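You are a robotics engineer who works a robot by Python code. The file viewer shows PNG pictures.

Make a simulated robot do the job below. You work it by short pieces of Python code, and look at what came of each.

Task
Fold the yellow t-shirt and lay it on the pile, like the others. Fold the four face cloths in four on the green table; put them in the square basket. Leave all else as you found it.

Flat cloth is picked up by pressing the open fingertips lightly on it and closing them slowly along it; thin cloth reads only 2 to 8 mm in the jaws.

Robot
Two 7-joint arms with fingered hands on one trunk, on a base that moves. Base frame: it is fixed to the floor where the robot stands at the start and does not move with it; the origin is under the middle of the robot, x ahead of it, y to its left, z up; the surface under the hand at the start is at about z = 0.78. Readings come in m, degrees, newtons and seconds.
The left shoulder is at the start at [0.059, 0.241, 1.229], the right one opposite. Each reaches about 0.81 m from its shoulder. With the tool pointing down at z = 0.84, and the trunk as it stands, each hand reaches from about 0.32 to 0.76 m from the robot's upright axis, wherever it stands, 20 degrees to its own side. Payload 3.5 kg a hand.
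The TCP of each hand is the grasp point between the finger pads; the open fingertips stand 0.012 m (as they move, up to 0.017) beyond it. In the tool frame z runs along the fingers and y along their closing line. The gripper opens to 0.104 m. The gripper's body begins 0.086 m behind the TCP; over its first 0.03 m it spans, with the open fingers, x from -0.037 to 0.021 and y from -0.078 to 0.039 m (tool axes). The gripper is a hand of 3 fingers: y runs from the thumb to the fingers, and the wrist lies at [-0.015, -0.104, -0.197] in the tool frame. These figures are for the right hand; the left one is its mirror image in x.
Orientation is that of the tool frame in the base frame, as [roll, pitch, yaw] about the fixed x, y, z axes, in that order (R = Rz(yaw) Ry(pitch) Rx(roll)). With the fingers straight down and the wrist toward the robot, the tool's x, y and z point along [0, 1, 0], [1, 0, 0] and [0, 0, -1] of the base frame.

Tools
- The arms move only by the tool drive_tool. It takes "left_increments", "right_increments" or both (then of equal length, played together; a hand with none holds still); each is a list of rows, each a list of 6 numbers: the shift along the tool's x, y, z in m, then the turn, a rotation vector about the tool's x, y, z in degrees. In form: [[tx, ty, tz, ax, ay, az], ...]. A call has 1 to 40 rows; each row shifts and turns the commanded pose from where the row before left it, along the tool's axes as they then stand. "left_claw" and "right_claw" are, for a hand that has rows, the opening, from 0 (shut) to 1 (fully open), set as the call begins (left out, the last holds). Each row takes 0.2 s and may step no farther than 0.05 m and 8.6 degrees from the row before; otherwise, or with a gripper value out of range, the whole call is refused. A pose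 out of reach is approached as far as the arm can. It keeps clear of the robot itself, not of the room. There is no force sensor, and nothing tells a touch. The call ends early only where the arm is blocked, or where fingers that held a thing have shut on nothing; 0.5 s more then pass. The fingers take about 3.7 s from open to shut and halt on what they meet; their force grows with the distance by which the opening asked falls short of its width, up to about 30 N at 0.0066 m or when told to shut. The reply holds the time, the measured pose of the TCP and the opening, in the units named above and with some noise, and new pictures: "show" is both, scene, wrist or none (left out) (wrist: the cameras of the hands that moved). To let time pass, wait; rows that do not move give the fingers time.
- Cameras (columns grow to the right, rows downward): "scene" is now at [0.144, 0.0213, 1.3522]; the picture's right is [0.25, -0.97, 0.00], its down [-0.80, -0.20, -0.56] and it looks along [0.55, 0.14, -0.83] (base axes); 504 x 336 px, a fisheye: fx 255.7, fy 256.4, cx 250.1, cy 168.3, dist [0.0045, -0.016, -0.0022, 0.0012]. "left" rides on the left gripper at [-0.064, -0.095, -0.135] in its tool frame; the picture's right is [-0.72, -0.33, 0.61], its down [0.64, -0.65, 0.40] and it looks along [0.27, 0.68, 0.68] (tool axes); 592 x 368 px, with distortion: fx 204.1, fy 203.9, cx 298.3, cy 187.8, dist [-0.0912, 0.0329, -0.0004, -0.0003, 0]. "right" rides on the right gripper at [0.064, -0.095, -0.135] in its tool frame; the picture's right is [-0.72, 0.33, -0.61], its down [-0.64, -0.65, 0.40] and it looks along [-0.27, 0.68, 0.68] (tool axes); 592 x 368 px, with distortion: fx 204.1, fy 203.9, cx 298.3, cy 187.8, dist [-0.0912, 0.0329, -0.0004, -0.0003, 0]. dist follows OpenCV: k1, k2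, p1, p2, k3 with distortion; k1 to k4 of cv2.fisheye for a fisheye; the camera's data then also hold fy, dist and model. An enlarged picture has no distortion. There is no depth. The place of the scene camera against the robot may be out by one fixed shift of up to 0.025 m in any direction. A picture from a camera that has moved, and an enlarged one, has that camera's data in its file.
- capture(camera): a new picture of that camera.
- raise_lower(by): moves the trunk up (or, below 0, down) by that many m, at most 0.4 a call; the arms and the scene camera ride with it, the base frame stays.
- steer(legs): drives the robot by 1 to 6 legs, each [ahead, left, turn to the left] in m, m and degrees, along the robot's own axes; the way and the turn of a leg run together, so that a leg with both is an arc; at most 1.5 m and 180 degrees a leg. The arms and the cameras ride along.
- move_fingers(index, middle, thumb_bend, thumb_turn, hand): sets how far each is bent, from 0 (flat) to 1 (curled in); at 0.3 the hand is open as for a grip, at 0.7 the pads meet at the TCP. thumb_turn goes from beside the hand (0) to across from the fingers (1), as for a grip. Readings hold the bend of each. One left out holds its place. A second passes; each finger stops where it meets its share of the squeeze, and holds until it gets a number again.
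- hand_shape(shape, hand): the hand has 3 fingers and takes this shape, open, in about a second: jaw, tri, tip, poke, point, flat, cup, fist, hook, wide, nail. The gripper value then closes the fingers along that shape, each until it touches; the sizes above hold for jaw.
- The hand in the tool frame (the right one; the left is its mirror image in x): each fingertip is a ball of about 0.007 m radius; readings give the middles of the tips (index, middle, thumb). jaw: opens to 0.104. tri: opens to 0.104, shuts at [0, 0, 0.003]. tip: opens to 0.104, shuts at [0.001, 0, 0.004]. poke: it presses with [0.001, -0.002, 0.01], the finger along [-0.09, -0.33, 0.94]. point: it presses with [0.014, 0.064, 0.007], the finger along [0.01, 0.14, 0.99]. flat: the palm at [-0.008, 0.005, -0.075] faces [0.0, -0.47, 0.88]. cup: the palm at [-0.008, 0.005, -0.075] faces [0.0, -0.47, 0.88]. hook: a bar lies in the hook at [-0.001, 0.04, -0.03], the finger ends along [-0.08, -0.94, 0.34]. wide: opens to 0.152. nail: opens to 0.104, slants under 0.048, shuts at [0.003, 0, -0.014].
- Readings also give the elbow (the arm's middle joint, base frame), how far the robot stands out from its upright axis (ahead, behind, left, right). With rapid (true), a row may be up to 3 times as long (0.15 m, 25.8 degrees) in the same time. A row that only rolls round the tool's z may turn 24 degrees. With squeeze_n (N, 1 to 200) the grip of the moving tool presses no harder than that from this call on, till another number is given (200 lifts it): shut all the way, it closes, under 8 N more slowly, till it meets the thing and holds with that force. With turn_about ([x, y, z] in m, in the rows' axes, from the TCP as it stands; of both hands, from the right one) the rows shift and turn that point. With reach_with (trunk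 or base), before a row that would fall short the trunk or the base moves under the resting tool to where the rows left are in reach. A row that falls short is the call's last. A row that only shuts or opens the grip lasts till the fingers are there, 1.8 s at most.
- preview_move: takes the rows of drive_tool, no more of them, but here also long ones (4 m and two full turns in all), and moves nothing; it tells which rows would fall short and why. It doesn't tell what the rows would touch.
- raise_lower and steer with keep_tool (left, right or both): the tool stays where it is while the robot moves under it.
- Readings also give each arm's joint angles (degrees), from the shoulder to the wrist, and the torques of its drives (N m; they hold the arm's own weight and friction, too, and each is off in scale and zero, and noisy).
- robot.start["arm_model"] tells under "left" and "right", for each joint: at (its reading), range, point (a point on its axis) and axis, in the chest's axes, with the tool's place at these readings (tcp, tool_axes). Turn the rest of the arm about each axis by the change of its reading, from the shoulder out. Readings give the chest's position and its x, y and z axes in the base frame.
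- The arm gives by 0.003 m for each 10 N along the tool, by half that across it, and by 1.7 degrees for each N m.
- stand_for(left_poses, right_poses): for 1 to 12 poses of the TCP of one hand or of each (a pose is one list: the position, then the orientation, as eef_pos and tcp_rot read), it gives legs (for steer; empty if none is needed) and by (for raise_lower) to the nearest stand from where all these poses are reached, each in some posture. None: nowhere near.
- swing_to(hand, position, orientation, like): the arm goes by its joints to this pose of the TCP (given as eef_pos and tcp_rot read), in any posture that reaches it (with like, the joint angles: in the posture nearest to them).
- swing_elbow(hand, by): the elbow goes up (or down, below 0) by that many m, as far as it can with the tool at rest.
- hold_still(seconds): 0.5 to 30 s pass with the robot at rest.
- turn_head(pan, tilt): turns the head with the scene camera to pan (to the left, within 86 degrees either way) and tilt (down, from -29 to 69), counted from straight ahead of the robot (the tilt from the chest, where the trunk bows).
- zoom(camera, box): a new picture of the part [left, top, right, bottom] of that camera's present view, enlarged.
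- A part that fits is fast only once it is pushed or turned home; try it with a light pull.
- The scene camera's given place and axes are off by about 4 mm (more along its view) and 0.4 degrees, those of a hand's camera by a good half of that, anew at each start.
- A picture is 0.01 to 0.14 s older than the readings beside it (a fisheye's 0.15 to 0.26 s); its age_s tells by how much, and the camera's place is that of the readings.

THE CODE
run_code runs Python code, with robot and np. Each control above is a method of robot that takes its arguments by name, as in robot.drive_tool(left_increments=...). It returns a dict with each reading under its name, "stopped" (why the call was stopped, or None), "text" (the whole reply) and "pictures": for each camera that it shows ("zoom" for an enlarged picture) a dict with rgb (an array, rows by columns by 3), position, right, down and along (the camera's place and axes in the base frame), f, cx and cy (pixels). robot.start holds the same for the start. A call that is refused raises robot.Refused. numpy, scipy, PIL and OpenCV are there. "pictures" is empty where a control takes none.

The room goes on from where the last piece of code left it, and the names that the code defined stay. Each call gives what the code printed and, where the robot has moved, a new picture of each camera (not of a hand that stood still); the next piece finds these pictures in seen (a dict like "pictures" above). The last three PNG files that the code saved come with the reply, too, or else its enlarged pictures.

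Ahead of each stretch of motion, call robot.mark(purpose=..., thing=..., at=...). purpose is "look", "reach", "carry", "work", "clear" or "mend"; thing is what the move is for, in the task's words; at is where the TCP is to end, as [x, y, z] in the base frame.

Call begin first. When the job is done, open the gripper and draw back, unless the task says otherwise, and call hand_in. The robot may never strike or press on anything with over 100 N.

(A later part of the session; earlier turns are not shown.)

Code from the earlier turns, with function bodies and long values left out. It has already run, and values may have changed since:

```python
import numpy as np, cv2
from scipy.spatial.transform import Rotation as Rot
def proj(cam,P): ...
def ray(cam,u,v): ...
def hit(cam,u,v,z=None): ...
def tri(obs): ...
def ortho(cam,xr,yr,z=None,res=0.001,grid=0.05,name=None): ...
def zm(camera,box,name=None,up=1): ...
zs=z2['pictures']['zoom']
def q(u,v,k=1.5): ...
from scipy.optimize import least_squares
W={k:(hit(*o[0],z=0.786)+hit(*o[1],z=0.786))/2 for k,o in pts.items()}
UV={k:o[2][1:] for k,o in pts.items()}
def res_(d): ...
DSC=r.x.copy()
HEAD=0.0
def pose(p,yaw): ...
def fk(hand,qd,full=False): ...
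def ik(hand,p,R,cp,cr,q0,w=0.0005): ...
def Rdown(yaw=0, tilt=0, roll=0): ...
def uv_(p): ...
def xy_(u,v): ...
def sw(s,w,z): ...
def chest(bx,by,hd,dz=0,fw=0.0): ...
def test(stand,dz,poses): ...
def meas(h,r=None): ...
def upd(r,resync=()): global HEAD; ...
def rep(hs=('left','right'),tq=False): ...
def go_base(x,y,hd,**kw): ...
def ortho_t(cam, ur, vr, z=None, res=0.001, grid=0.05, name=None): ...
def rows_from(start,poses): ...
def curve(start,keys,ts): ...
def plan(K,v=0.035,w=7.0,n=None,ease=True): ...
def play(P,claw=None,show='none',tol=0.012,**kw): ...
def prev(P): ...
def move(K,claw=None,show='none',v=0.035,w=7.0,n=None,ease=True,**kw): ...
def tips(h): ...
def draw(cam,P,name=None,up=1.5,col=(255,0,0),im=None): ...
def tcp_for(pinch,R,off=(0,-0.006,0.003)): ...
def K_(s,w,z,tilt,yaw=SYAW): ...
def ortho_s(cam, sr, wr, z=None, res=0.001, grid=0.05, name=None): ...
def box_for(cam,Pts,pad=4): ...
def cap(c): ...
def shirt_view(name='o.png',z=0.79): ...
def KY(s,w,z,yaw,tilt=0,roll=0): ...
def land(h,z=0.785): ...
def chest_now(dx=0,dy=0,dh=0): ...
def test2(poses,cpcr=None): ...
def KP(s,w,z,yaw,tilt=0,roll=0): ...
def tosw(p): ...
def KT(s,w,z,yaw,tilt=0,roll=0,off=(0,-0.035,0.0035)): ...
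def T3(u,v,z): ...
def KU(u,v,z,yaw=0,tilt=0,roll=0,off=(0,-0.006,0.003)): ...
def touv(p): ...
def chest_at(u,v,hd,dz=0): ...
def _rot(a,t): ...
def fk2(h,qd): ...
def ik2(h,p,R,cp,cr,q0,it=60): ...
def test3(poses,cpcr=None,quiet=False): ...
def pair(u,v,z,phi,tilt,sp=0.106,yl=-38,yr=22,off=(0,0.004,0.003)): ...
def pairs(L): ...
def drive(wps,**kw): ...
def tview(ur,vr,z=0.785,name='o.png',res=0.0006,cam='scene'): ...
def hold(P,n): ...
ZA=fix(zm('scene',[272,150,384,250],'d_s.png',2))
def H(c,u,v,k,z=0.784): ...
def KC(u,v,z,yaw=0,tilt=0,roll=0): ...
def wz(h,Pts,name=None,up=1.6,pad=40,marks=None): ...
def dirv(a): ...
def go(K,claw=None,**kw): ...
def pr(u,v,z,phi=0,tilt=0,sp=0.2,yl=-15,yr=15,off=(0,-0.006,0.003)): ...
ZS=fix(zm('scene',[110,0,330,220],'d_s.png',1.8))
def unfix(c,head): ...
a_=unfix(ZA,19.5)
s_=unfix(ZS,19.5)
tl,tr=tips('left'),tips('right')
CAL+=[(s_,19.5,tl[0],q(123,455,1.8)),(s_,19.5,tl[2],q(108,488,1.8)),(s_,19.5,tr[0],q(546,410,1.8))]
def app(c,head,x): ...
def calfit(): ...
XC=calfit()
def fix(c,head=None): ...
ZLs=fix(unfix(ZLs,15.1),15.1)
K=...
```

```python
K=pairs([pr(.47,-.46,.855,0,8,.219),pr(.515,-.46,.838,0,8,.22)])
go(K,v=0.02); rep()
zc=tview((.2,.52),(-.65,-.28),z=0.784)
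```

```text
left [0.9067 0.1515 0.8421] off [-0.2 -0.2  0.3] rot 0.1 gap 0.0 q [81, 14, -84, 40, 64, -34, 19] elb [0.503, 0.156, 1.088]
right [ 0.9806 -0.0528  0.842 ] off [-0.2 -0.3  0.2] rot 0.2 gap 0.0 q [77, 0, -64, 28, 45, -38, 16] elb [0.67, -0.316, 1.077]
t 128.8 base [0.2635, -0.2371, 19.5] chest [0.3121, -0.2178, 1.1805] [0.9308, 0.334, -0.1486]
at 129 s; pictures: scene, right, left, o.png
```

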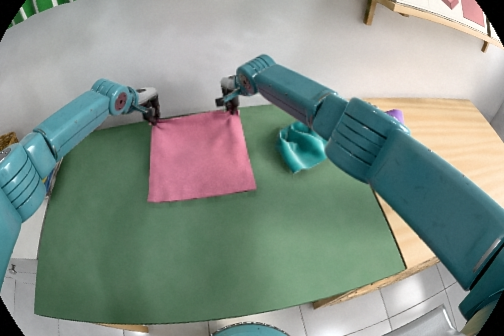

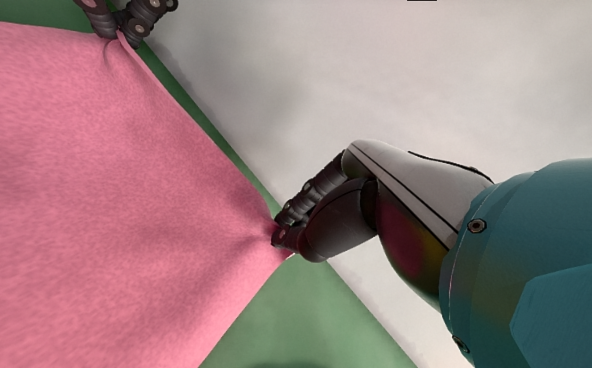

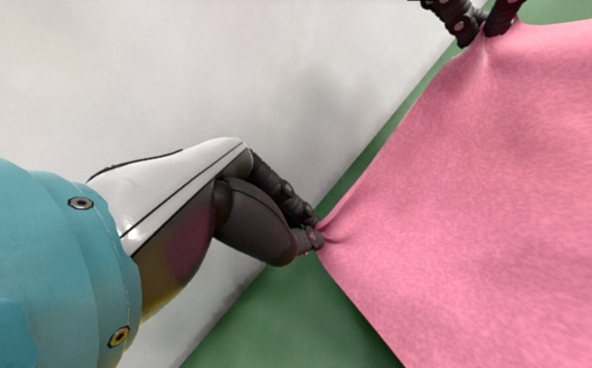

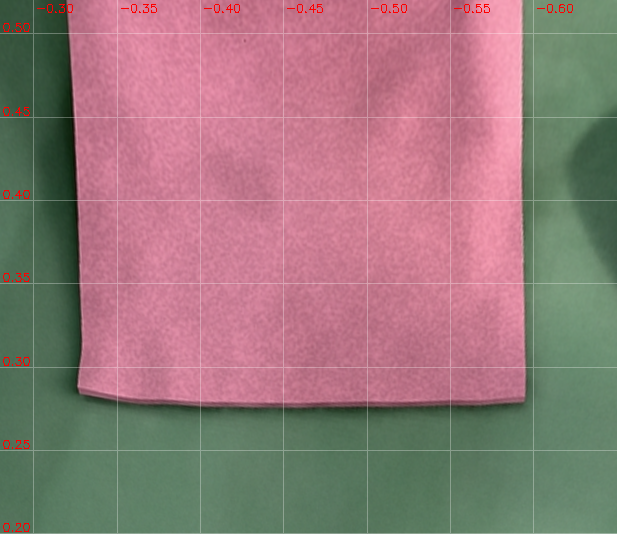

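```python
K=pairs([pr(.485,-.461,.875,0,12,.22),pr(.415,-.461,.90,0,18,.22),pr(.345,-.461,.855,0,25,.22),pr(.298,-.461,.802,-1,30,.22)])
go(K,v=0.024); rep()
zc=tview((.2,.48),(-.65,-.28),z=0.786)
ZL=zm('left',[250,130,480,330],'d_left.png',1.4);ZR=zm('right',[110,130,345,330],'d_right.png',1.4)
```

```text
left [0.7035 0.0766 0.8082] off [ 0.3 -0.7  0.6] rot 0.3 gap 0.0 q [50, 48, -83, 113, -23, -50, 90] elb [0.32, 0.26, 1.014]
right [ 0.7727 -0.1291  0.8079] off [-1.1 -0.1  0.3] rot 0.2 gap 0.0 q [39, 34, -70, 110, -23, -56, 75] elb [0.595, -0.525, 0.952]
t 132.4 base [0.2635, -0.2371, 19.5] chest [0.3122, -0.2178, 1.1805] [0.9308, 0.334, -0.1486]
at 132 s; pictures: scene, right, left, o.png, d_left.png, d_right.png
```

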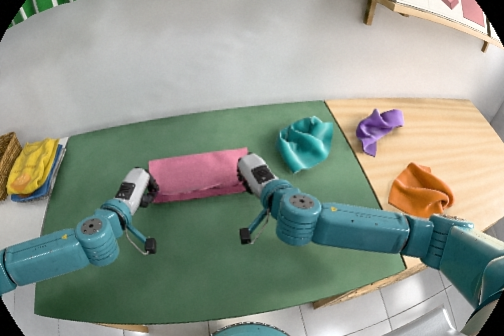

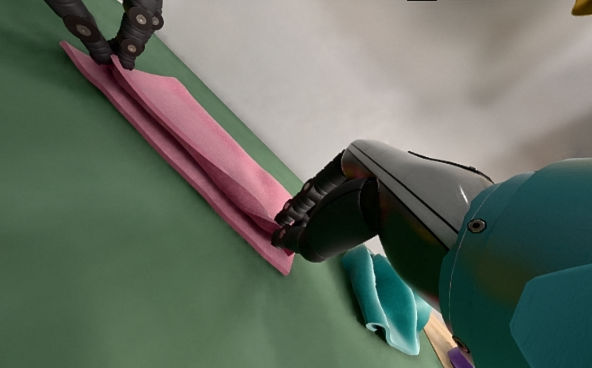

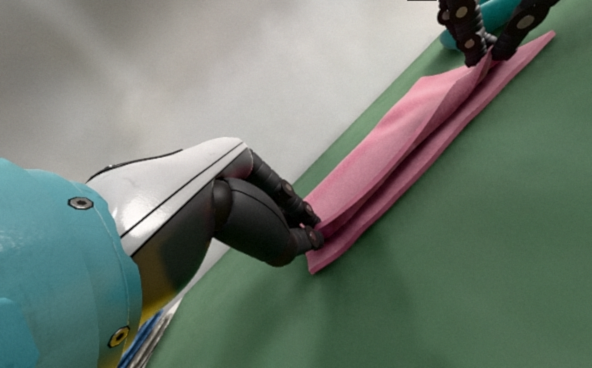

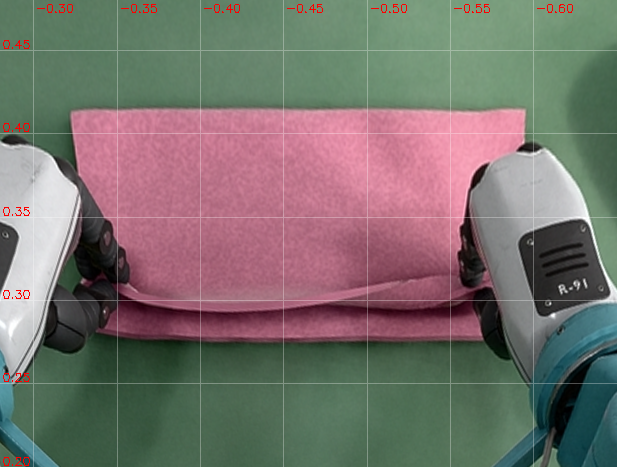

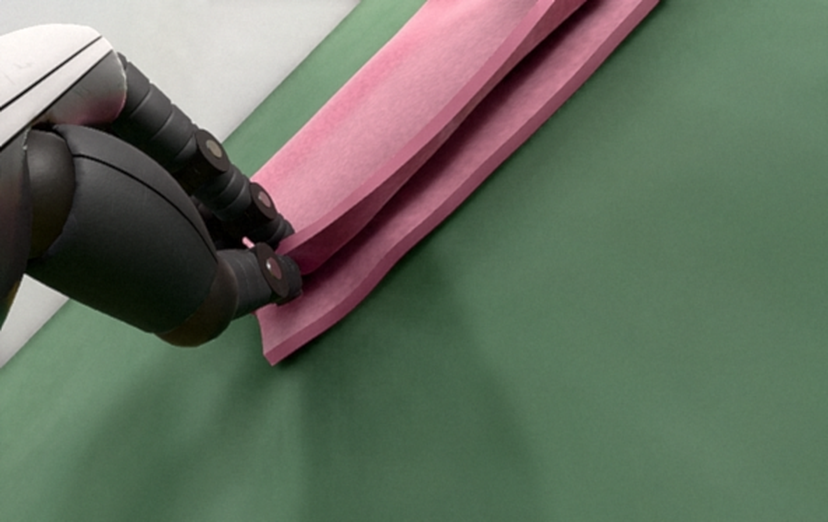

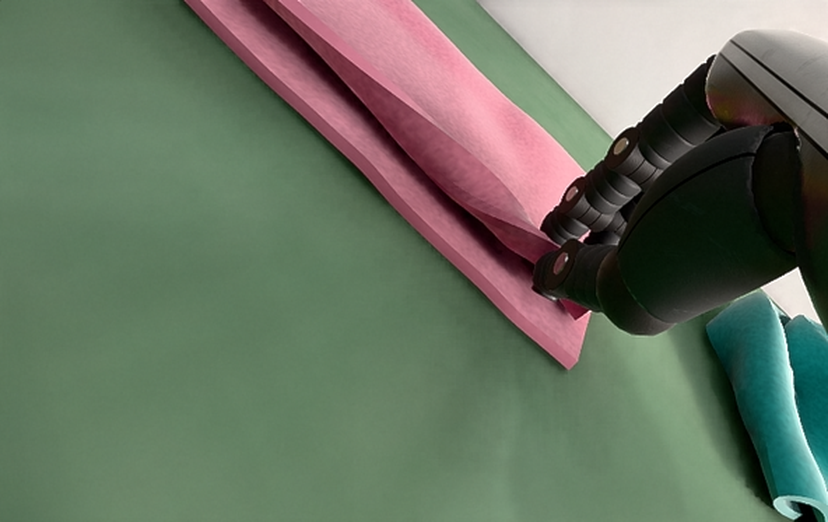

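```python
robot.mark(purpose='clear',thing='pink face cloth',at=T3(.26,-.46,.87).tolist())
go(pairs([pr(.294,-.461,.801,-1,31,.22)]),n=1,ease=False)
go(pairs([pr(.292,-.461,.805,-1,31,.222),pr(.278,-.461,.815,-1,30,.225),pr(.262,-.461,.85,-1,24,.23)]),v=0.012,ease=False,wait=2,claw={'left':0.36,'right':0.3})
robot.mark(purpose='reach',thing='pink face cloth',at=T3(.345,-.58,.79).tolist())
go({'left':[KC(.29,-.43,.885,-50,10),KC(.33,-.53,.89,-85,0)],'right':[KC(.25,-.70,.92,10,15),KC(.24,-.84,.97,0,10)]},w=8)
upd(robot.raise_lower(by=-0.05),('left','right')); rep()
zc=tview((.2,.48),(-.65,-.28),z=0.788)
```

```text
left [ 0.7895 -0.0814  0.8413] off [0. 0. 0.] rot 0.0 gap 0.0384 q [73, 10, -59, 73, 76, -72, -35] elb [0.51, 0.141, 0.995]
right [ 0.8085 -0.403   0.9209] off [0. 0. 0.] rot 0.0 gap 0.0331 q [33, 92, -30, 138, 44, -56, 63] elb [0.553, -0.707, 1.131]
t 139.8 base [0.2634, -0.2372, 19.5] chest [0.3281, -0.2121, 1.1304] [0.923, 0.3312, -0.1959]
at 140 s; pictures: scene, right, left, o.png
```

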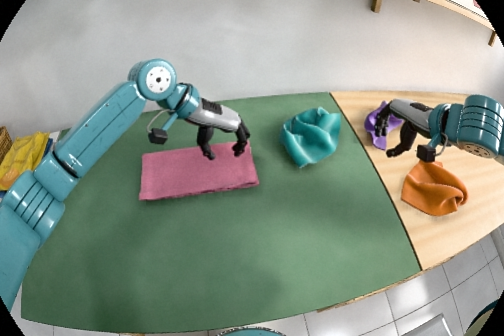

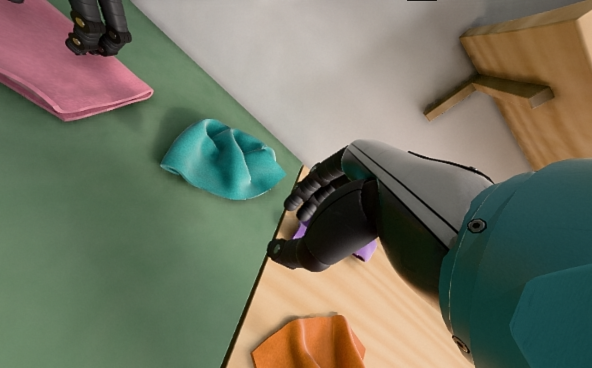

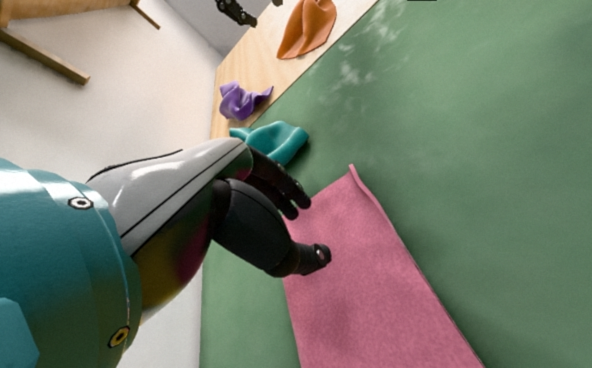

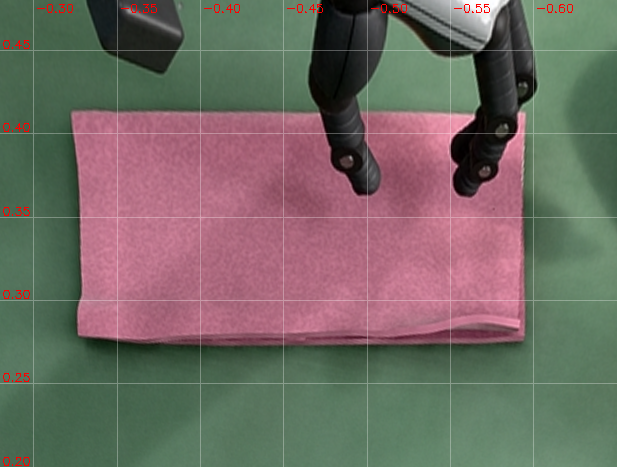

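```python
ZR=wz('right',[T3(.27,-.6,.78),T3(.42,-.6,.78),T3(.42,-.52,.78),T3(.27,-.52,.78)],pad=10)
ortho_t(ZR,(0.24,0.44),(-.64,-.48),z=0.786,res=0.0004,grid=0.02,name='o.png')
def pinch_keys(E,nh,outer,gap,dt=0.0,out=0.012,z=0.790):
    # E: point on the cloth's edge, nh: heading of the outward normal, dt: tilt that lowers the outer side
    n=dirv(nh); c=np.array(E)+n*(out-(gap+0.014)/2)
    yaw=nh if outer=='f' else nh+180; yaw=(yaw+180)%360-180; t=-dt if outer=='f' else dt
    return dict(c=c,n=n,yaw=yaw,t=t,z=z,gap=gap,down=[KC(*c,z+0.016,yaw,t),KC(*c,z,yaw,t)],shut=[KC(*(c-n*gap*0.25),z,yaw,t*0.7)])
def shut(pk):
    n=int(np.ceil(max(p['gap'] for p in pk.values())/0.0056))+1
    return go({h:p['shut'] for h,p in pk.items()},n=n,ease=False,claw={h:0 for h in pk})
pk=pinch_keys((.345,-.596),-90,'f',0.044,2)
prev(plan({'left':[KC(.343,-.575,.825,-89,-1)]+pk['down']}));
```

```text
4 rows: every row is in reach
left fingertips at the last pose, as now bent (base frame): [[0.822, -0.148, 0.784], [0.838, -0.142, 0.784], [0.81, -0.096, 0.787]]
at 140 s; pictures: scene, o.png
```

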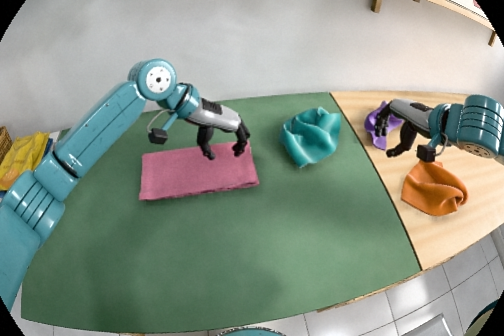

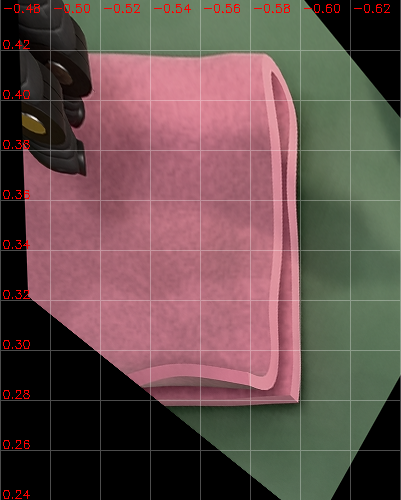

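```python
pk=pinch_keys((.342,-.597),-90,'f',0.044,2)
go({'left':[KC(.34,-.575,.825,-89,-1)]+pk['down']},v=0.02,claw={'left':0.425}); rep(('left',),tq=True)
shut({'left':pk}); rep(('left',),tq=True)
ZL=zm('left',[250,150,400,300],'d_left.png',1.4);ZR=wz('right',[T3(.27,-.6,.78),T3(.42,-.6,.78),T3(.42,-.52,.78),T3(.27,-.52,.78)],'d_right.png',pad=10)
```

```text
left [ 0.8169 -0.125   0.7937] off [-0.1 -1.   3.7] rot 0.4 gap 0.0443 q [77, -3, -69, 48, 83, -65, -49] elb [0.541, 0.076, 1.014]
   tq [11.66, -0.21, 1.75, 1.64, -0.21, 0.16, 0.03] tips [[-0.0061, 0.0286, 0.0043], [0.0104, 0.0291, 0.0037], [0.0004, -0.0305, 0.003]] bend [0.53, 0.53, 0.53, 1.0]
t 141.4 base [0.2635, -0.2371, 19.5] chest [0.3274, -0.2122, 1.1307] [0.9232, 0.3313, -0.195]
left [ 0.8137 -0.1131  0.7943] off [0.4 0.5 4.3] rot 0.5 gap 0.0046 q [78, 1, -73, 52, 87, -63, -49] elb [0.538, 0.093, 1.016]
   tq [11.07, -0.93, 1.9, 1.56, 0.12, -0.1, 0.04] tips [[-0.006, -0.0004, 0.0027], [0.0109, -0.001, 0.0028], [-0.0008, -0.02, 0.0021]] bend [0.71, 0.72, 0.59, 1.0]
t 143.7 base [0.2635, -0.237, 19.6] chest [0.3275, -0.2117, 1.1303] [0.923, 0.3316, -0.1955]
at 144 s; pictures: scene, left, d_left.png, d_right.png
```

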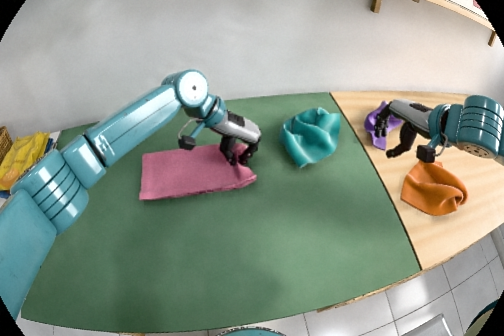

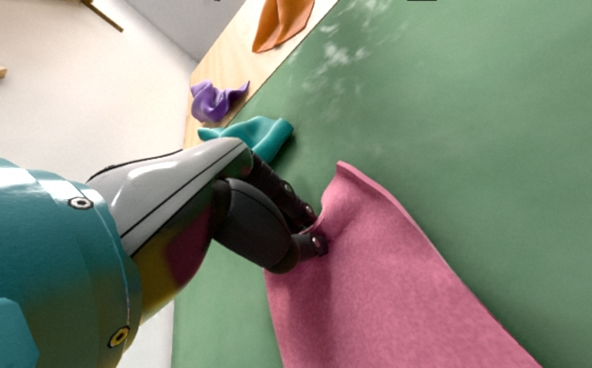

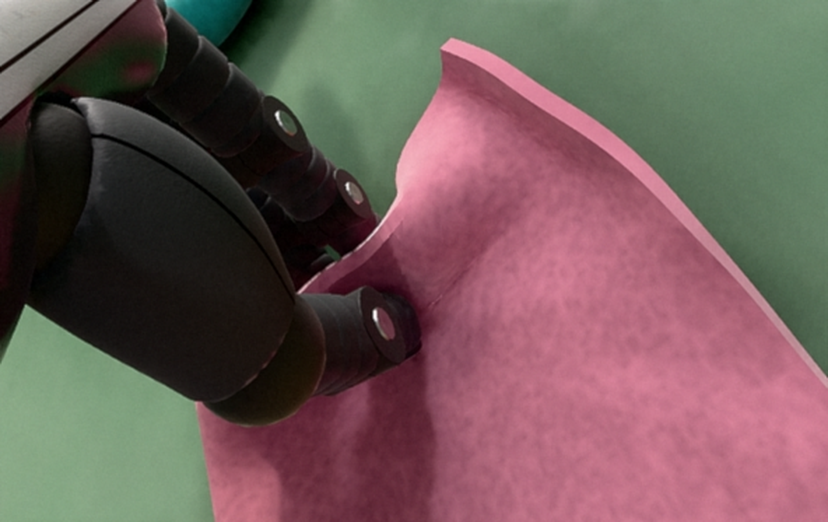

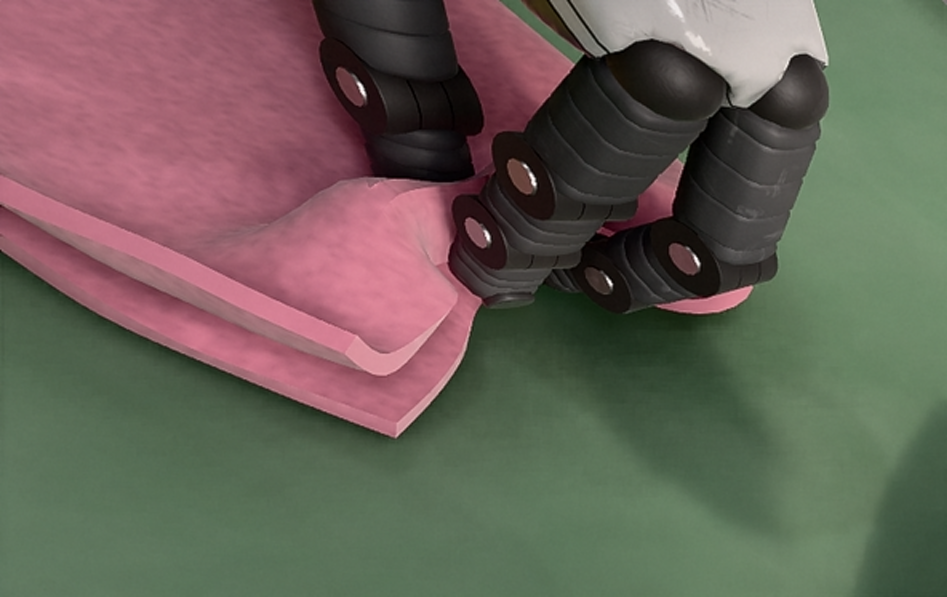

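```python
robot.mark(purpose='work',thing='pink face cloth',at=T3(.343,-.35,.81).tolist())
o=(0,-0.008,0.003)
go({'left':[KU(.342,-.538,.832,-90,4,off=o),KU(.342,-.462,.885,-90,14,off=o)]},v=0.022)
ZR=wz('right',[T3(.27,-.52,.78),T3(.42,-.52,.78),T3(.42,-.45,.9),T3(.27,-.4,.78),T3(.3,-.45,.9)],'d_right.png',pad=10)
```

```text
at 147 s; pictures: scene, left, d_right.png
```

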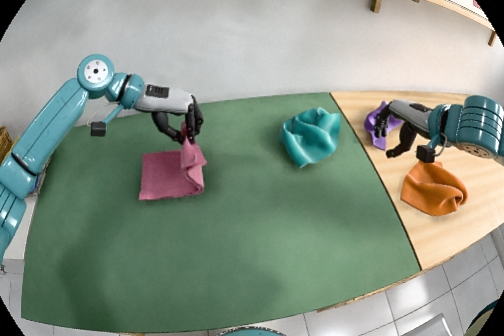

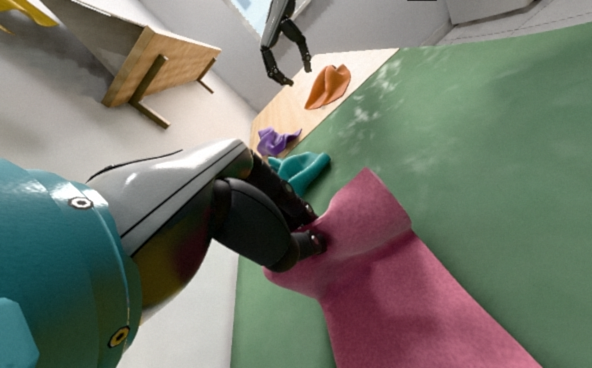

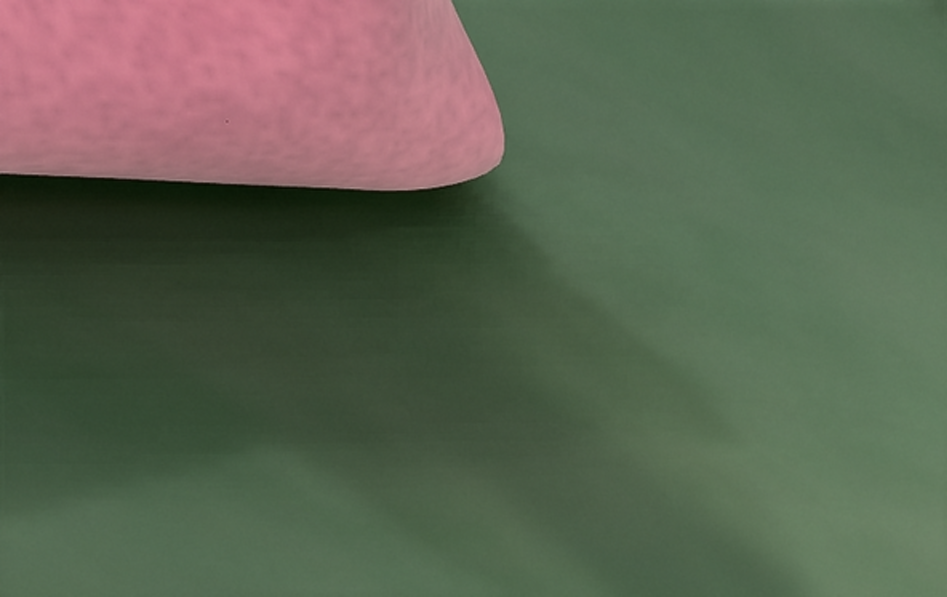

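```python
go({'left':[KU(.342,-.395,.858,-90,28,off=o),KU(.342,-.352,.812,-90,36,off=o)]},v=0.02); rep(('left',))
zc=tview((.24,.46),(-.52,-.26),z=0.792,res=0.0004)
ZL=zm('left',[230,130,430,330],'d_left.png',1.4)
```

```text
left [0.7412 0.0862 0.8189] off [ 0.2  0.2 -0.2] rot 0.3 gap 0.0 q [58, 31, -43, 56, 123, -77, -91] elb [0.417, 0.222, 0.958]
t 149.2 base [0.2635, -0.2371, 19.5] chest [0.3282, -0.212, 1.1306] [0.923, 0.3312, -0.1958]
at 149 s; pictures: scene, left, o.png, d_left.png
```

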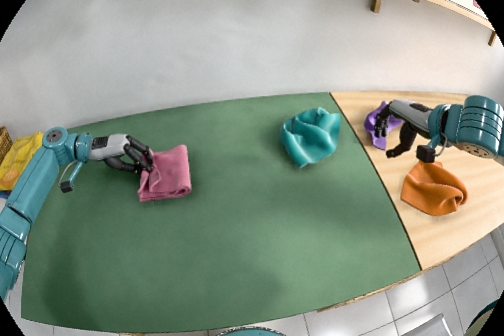

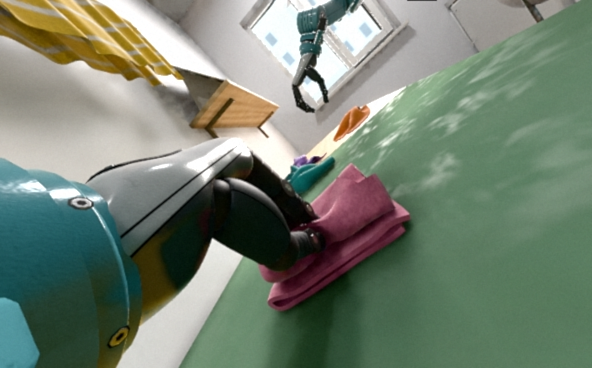

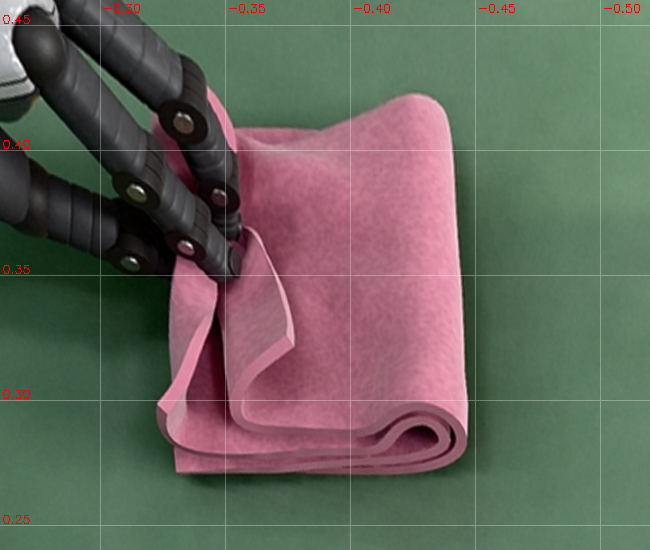

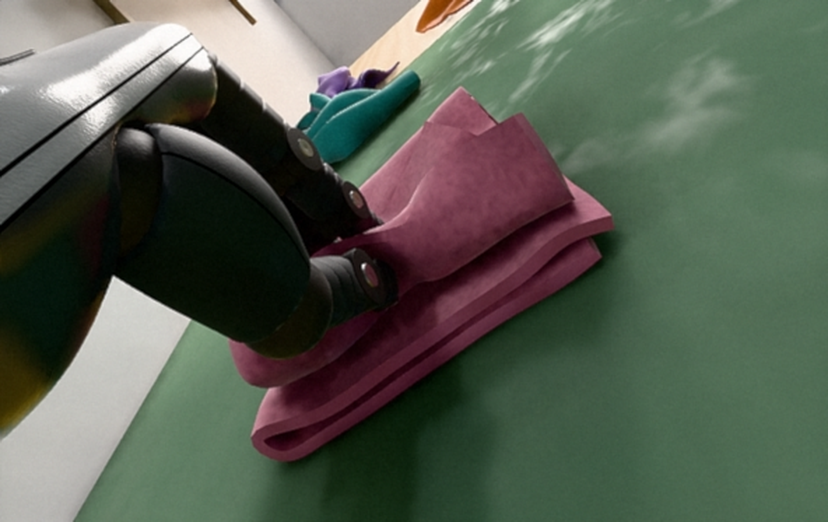

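```python
go({'left':[KU(.341,-.370,.826,-90,38,off=o),KU(.341,-.372,.810,-90,40,off=o)]},v=0.01,ease=False)
robot.mark(purpose='clear',thing='pink face cloth',at=T3(.34,-.33,.87).tolist())
go({'left':[KU(.341,-.368,.815,-90,40,off=o),KU(.341,-.345,.822,-90,40,off=o),KU(.34,-.325,.835,-90,36,off=o),KU(.335,-.33,.875,-90,22,off=o)]},v=0.012,ease=False,wait=2,claw={'left':0.3}); rep(('left',))
zc=tview((.24,.46),(-.52,-.26),z=0.795,res=0.0004)
ZL=zm('left',[260,130,460,330],'d_left.png',1.4)
```

```text
left [0.7279 0.1032 0.8802] off [ 0.4  0.4 -0.6] rot 0.0 gap 0.0331 q [66, 40, -48, 74, 114, -75, -71] elb [0.405, 0.258, 1.0]
t 153.7 base [0.2635, -0.2371, 19.5] chest [0.3282, -0.212, 1.1303] [0.923, 0.3312, -0.196]
at 154 s; pictures: scene, left, o.png, d_left.png
```

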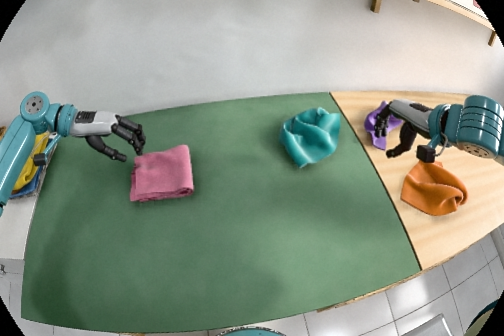

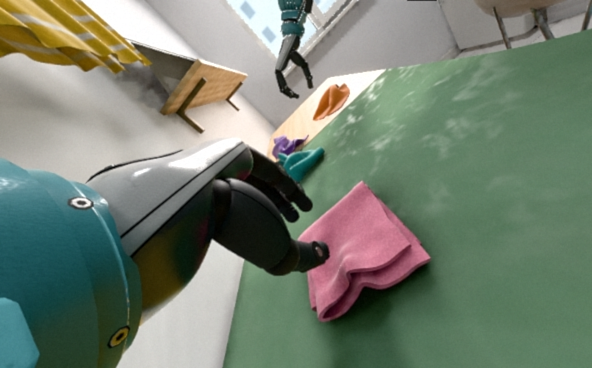

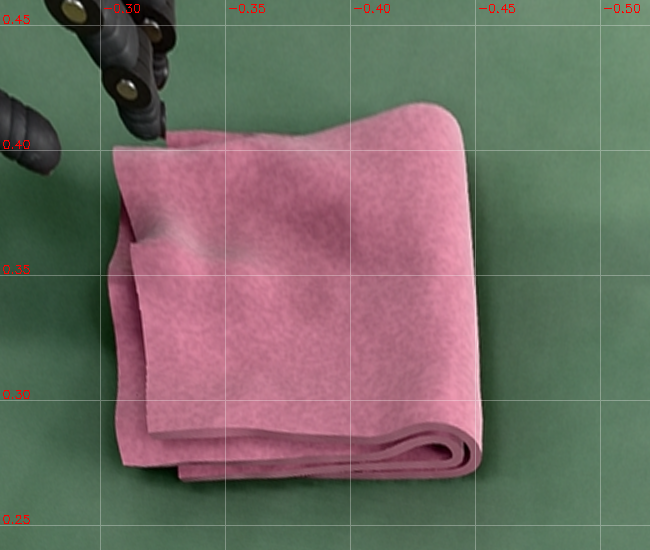

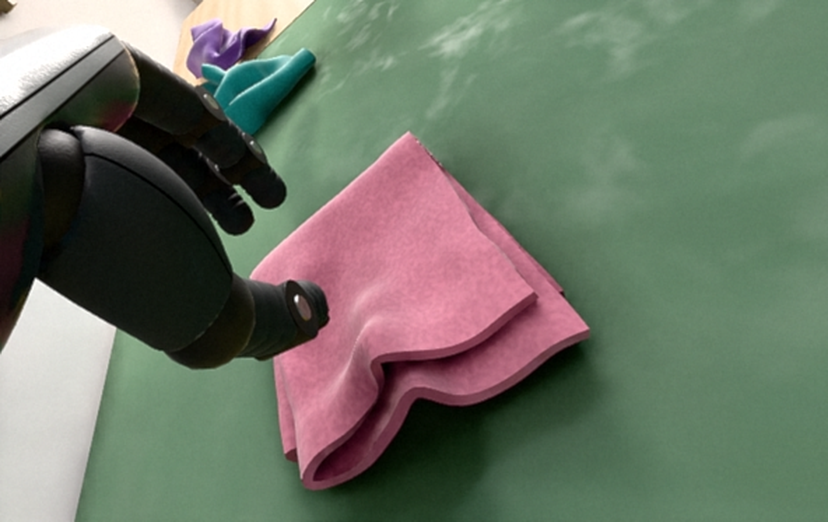

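```python
TB=[T3(u,v,z) for u in(.30,.50) for v in(-.66,-.88) for z in(.78,.83)]
c=cap('scene'); TS=fix(zm('scene',[274,98,348,172],'d_s.png',2))
TR=zm('right',[150,105,295,215],'d_right.png',1.8)
TL=zm('left',[265,135,335,195],'d_left.png',1.5)
```

```text
at 154 s; pictures: d_s.png, d_right.png, d_left.png
```

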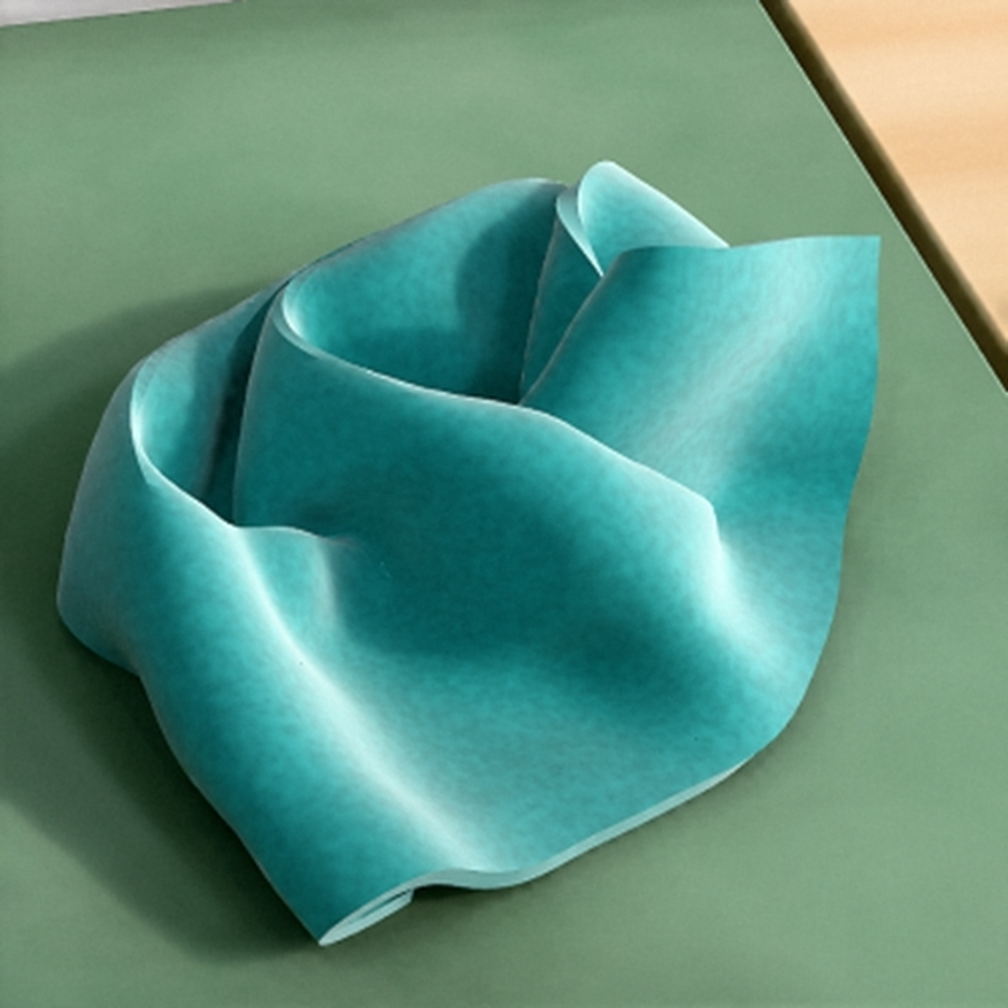

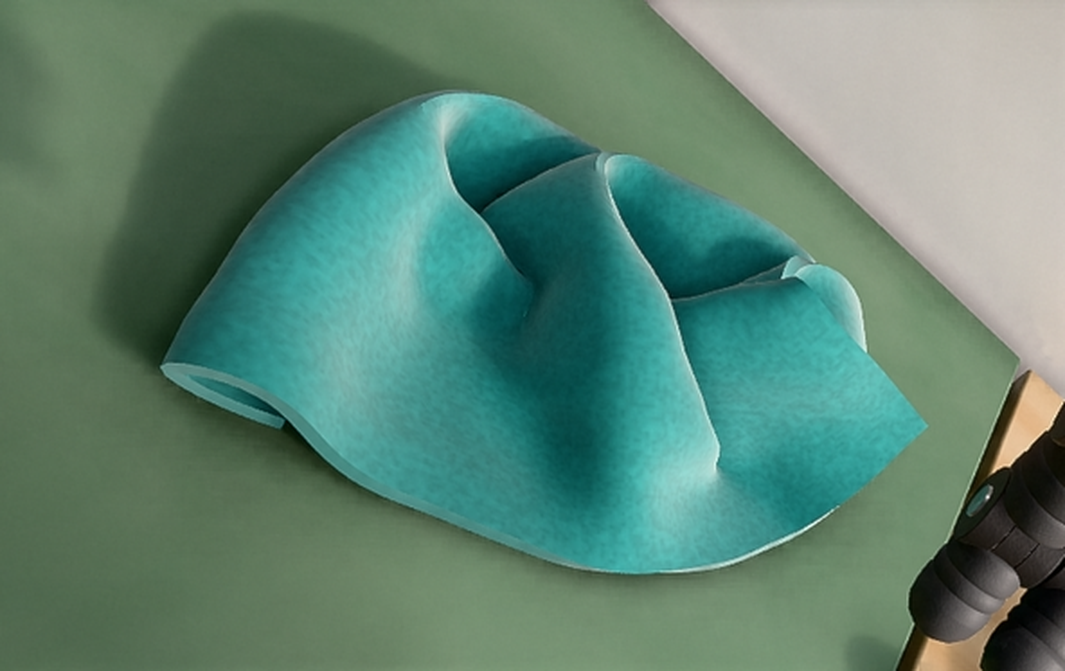

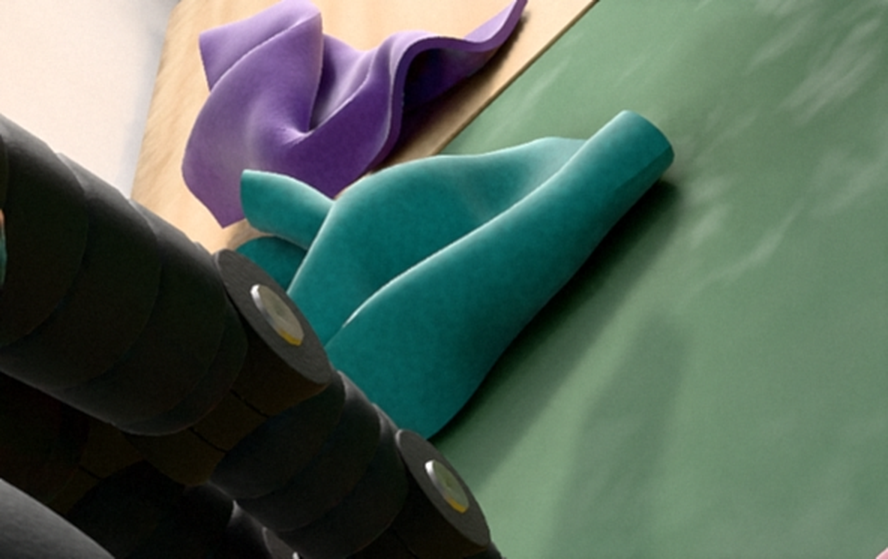

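```python
def TT(*o):
    p,e=tri([(c,*q(u,v,k)) for c,u,v,k in o]); return touv(p)[0],np.round(np.array(e)*1000,1)
print('P',TT((TS,880,236,2),(TR,928,426,1.8)),TT((TS,880,236,2),(TR,928,426,1.8),(TL,243,171,1.5)))
print('Q',TT((TS,410,898,2),(TR,283,428,1.8)))
print('loop',TT((TS,322,944,2),(TR,161,368,1.8)))
print('ridgeP',TT((TS,625,252,2),(TR,795,279,1.8)))
print('fold1',TT((TS,277,310,2),(TR,600,158,1.8)))
def epi(c1,uv1,k1,c2,k2,name,zs=np.arange(.78,.87,.005)):
    draw(c2,np.array([hit(c1,*q(*uv1,k1),z) for z in zs]),name,up=k2)
for uv in [(878,380),(850,500),(835,600),(790,720)]:
    best=[]
    print(uv,[np.round(proj(TR,hit(TS,*q(*uv,2),z))[0]*1.8).astype(int).tolist() for z in (.785,.795,.805,.815,.825)])
```

```text
P (array([ 0.439, -0.849,  0.824]), array([0.2, 0.2])) (array([ 0.424, -0.842,  0.836]), array([3.4, 3. , 1.4]))
Q (array([ 0.321, -0.719,  0.779]), array([0.3, 0.3]))
loop (array([ 0.307, -0.695,  0.788]), array([0.7, 0.7]))
ridgeP (array([ 0.427, -0.786,  0.839]), array([0.3, 0.3]))
fold1 (array([ 0.441, -0.721,  0.818]), array([2.3, 2.3]))
(878, 380) [[880, 512], [873, 500], [865, 487], [857, 473], [848, 458]]
(850, 500) [[801, 533], [792, 520], [782, 506], [771, 491], [759, 475]]
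(835, 600) [[733, 556], [722, 543], [710, 528], [697, 513], [682, 496]]
(790, 720) [[629, 572], [615, 558], [599, 543], [582, 526], [564, 508]]
at 154 s; pictures: none, as the robot has not moved
```

```python
print('back ridge',TT((TS,606,165,2),(TR,826,266,1.8)),TT((TS,563,192,2),(TR,793,259,1.8)))
robot.mark(purpose='reach',thing='teal face cloth',at=T3(.423,-.835,.818).tolist())
drive([(-.215,-.63,0)])
go({'right':[KC(.33,-.90,.915,0,8),KC(.415,-.84,.875,-5,8)],'left':[KC(.30,-.44,.90,-70,22),KC(.27,-.43,.915,-50,22)]},claw={'right':0.3}); rep()
TR2=wz('right',[T3(.435,-.848,.827),T3(.427,-.786,.839),T3(.38,-.85,.79),T3(.5,-.83,.8)],pad=20)
TS2=fix(zm('scene',box_for(cap('scene'),TB)))
draw(TR2,[T3(.439,-.849,.824),T3(.424,-.842,.836)],'d_right.png',up=1.8); draw(TS2,[T3(.439,-.849,.824),T3(.424,-.842,.836)],'d_s.png',up=1.8);
```

```text
back ridge (array([ 0.455, -0.792,  0.835]), array([2., 2.])) (array([ 0.453, -0.783,  0.831]), array([2.5, 2.5]))
base uv [-0.213 -0.626] 0.6
left [ 0.6986 -0.0074  0.9151] off [0.4 0.  0.1] rot 0.2 gap 0.0331 q [50, 71, -46, 125, 80, -35, -6] elb [0.296, 0.19, 1.048]
right [ 0.9742 -0.3442  0.875 ] off [ 0.1 -0.6  0. ] rot 0.3 gap 0.0331 q [60, 34, -45, 101, 24, -82, 48] elb [0.726, -0.626, 0.969]
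t 157.3 base [0.3105, -0.3586, 20.2] chest [0.3751, -0.3349, 1.1303] [0.9202, 0.3388, -0.196]
at 157 s; pictures: scene, right, left, d_right.png, d_s.png
```

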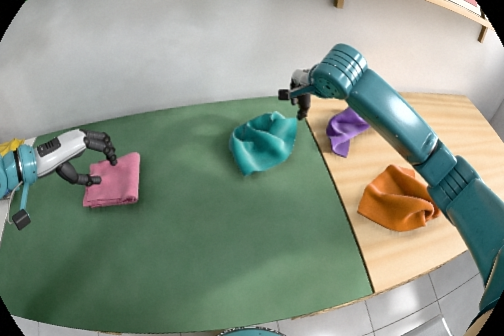

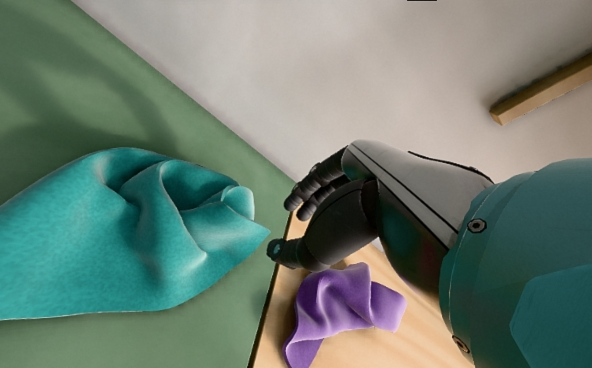

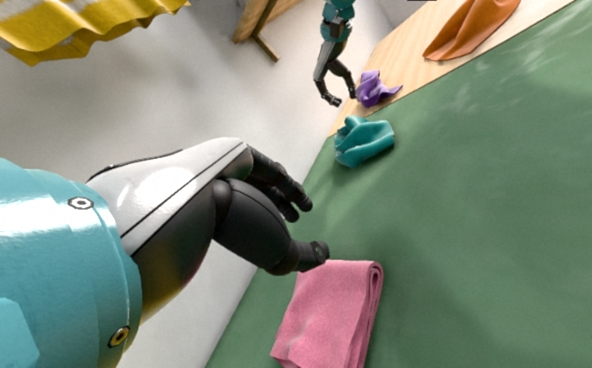

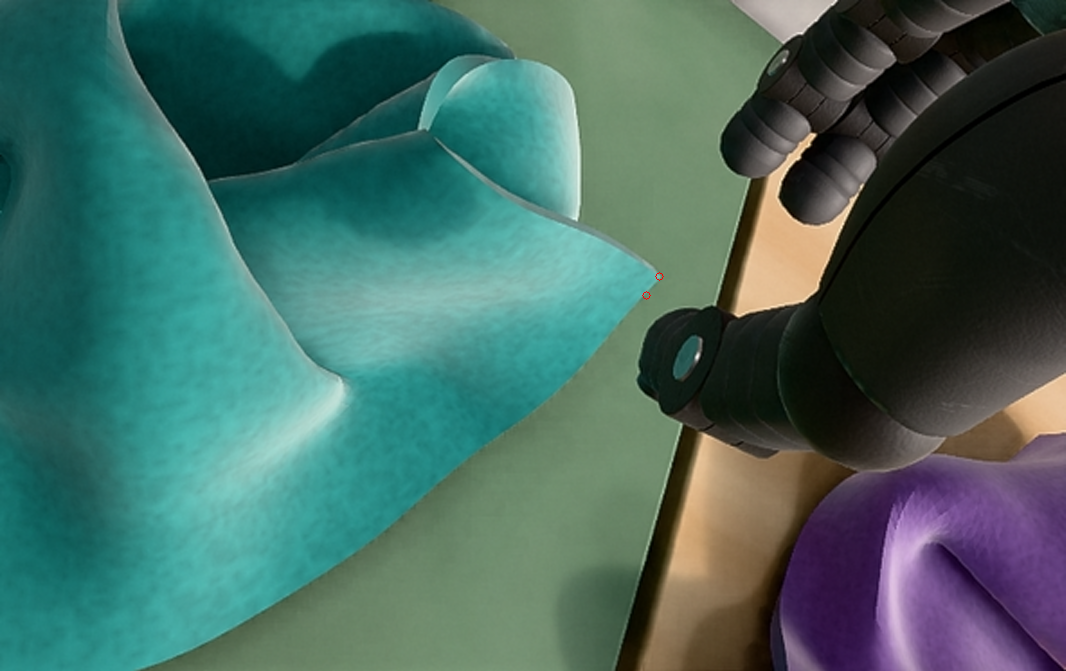

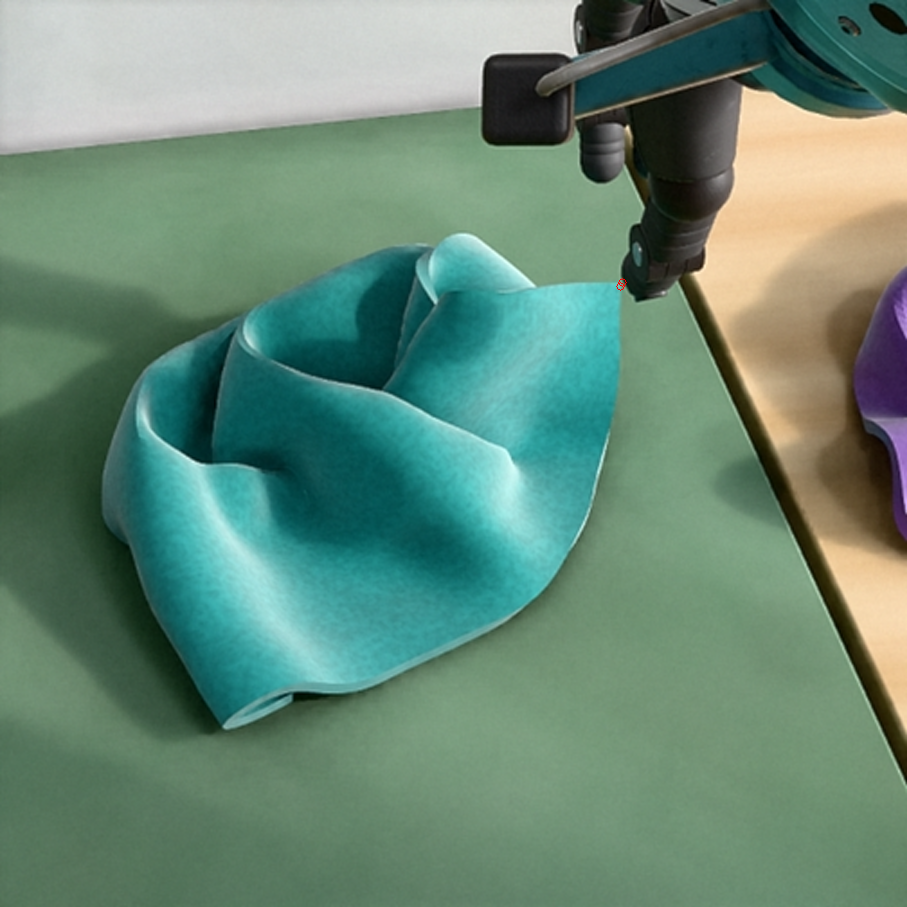

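```python
Pc=np.array([.439,-.849]); n=dirv(-48); c=Pc-n*0.016
go({'right':[KC(*(c+n*.006),.845,-40,-8),KC(*c,.813,-48,-14)]},v=0.015,claw={'right':0.42}); rep(('right',))
ZR0=zm('right',[205,150,345,290],'d_right0.png',1.4)
go({'right':[KC(*c,.813,-48,-14)]},n=2,ease=False,claw={'right':0}); rep(('right',),tq=True)
ZR=zm('right',[205,150,345,290],'d_right.png',1.4)
```

```text
right [ 0.9861 -0.3364  0.8135] off [ 0.4 -0.1  0.5] rot 0.4 gap 0.0439 q [68, 15, -41, 65, 20, -99, 73] elb [0.739, -0.52, 0.979]
t 159.9 base [0.3105, -0.3586, 20.2] chest [0.3753, -0.3348, 1.1298] [0.9201, 0.3388, -0.1965]
right [ 0.9861 -0.3365  0.8133] off [ 0.4 -0.2  0.3] rot 0.3 gap 0.0 q [67, 15, -41, 65, 20, -99, 73] elb [0.739, -0.52, 0.979]
   tq [15.35, 1.03, 2.68, 4.81, -0.51, 0.24, 0.19] tips [[0.0069, 0.002, 0.0041], [-0.0096, 0.0013, 0.0037], [0.0006, -0.0095, 0.0037]] bend [0.7, 0.71, 0.7, 1.0]
t 162.7 base [0.3105, -0.3586, 20.2] chest [0.3753, -0.3348, 1.1298] [0.9201, 0.3388, -0.1965]
at 163 s; pictures: scene, right, d_right0.png, d_right.png
```

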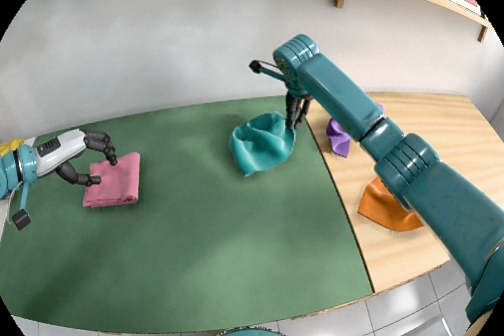

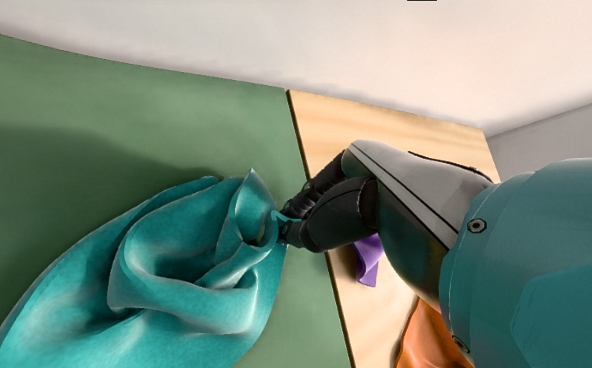

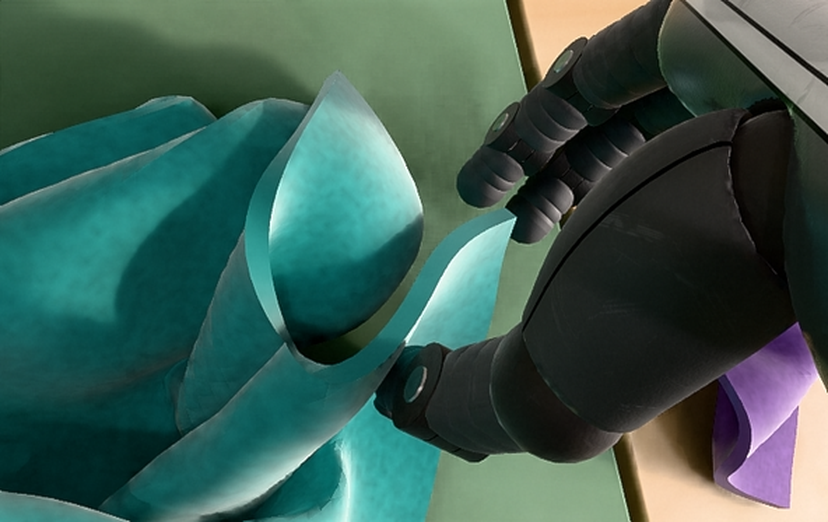

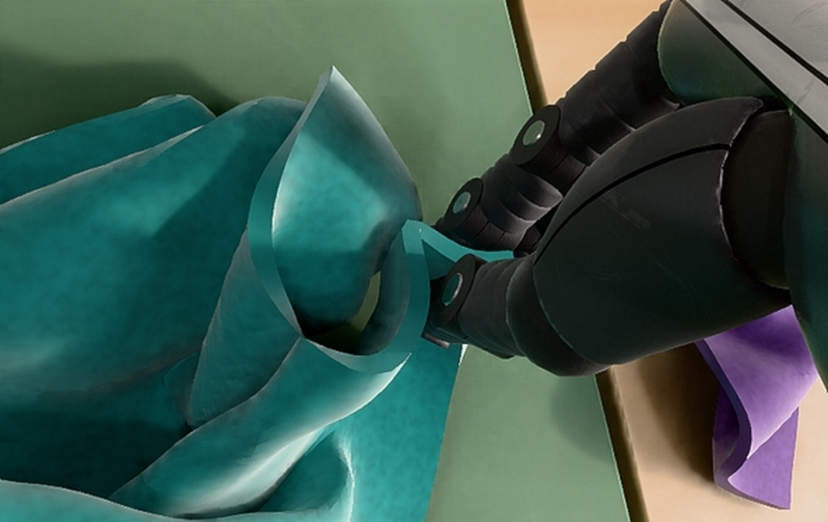

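```python
robot.mark(purpose='work',thing='teal face cloth',at=T3(.35,-.70,1.15).tolist())
go({'right':[KU(.42,-.82,.89,-35,0),KU(.39,-.76,1.02,-8,25),KU(.35,-.70,1.15,15,48)]},v=0.035,w=8); rep()
ZS=fix(zm('scene',[130,0,350,220],'d_s.png',1.8))
```

```text
left [ 0.6987 -0.0072  0.915 ] off [0.5 0.2 0. ] rot 0.2 gap 0.0331 q [50, 71, -46, 125, 80, -35, -6] elb [0.297, 0.19, 1.048]
right [ 0.8669 -0.2333  1.157 ] off [ 0.1 -0.3  0.5] rot 0.3 gap 0.0 q [80, 28, -46, 129, 15, -86, 52] elb [0.767, -0.58, 1.042]
t 165.6 base [0.3105, -0.3586, 20.2] chest [0.3755, -0.3348, 1.1296] [0.9201, 0.3387, -0.1969]
at 166 s; pictures: scene, right, d_s.png
```

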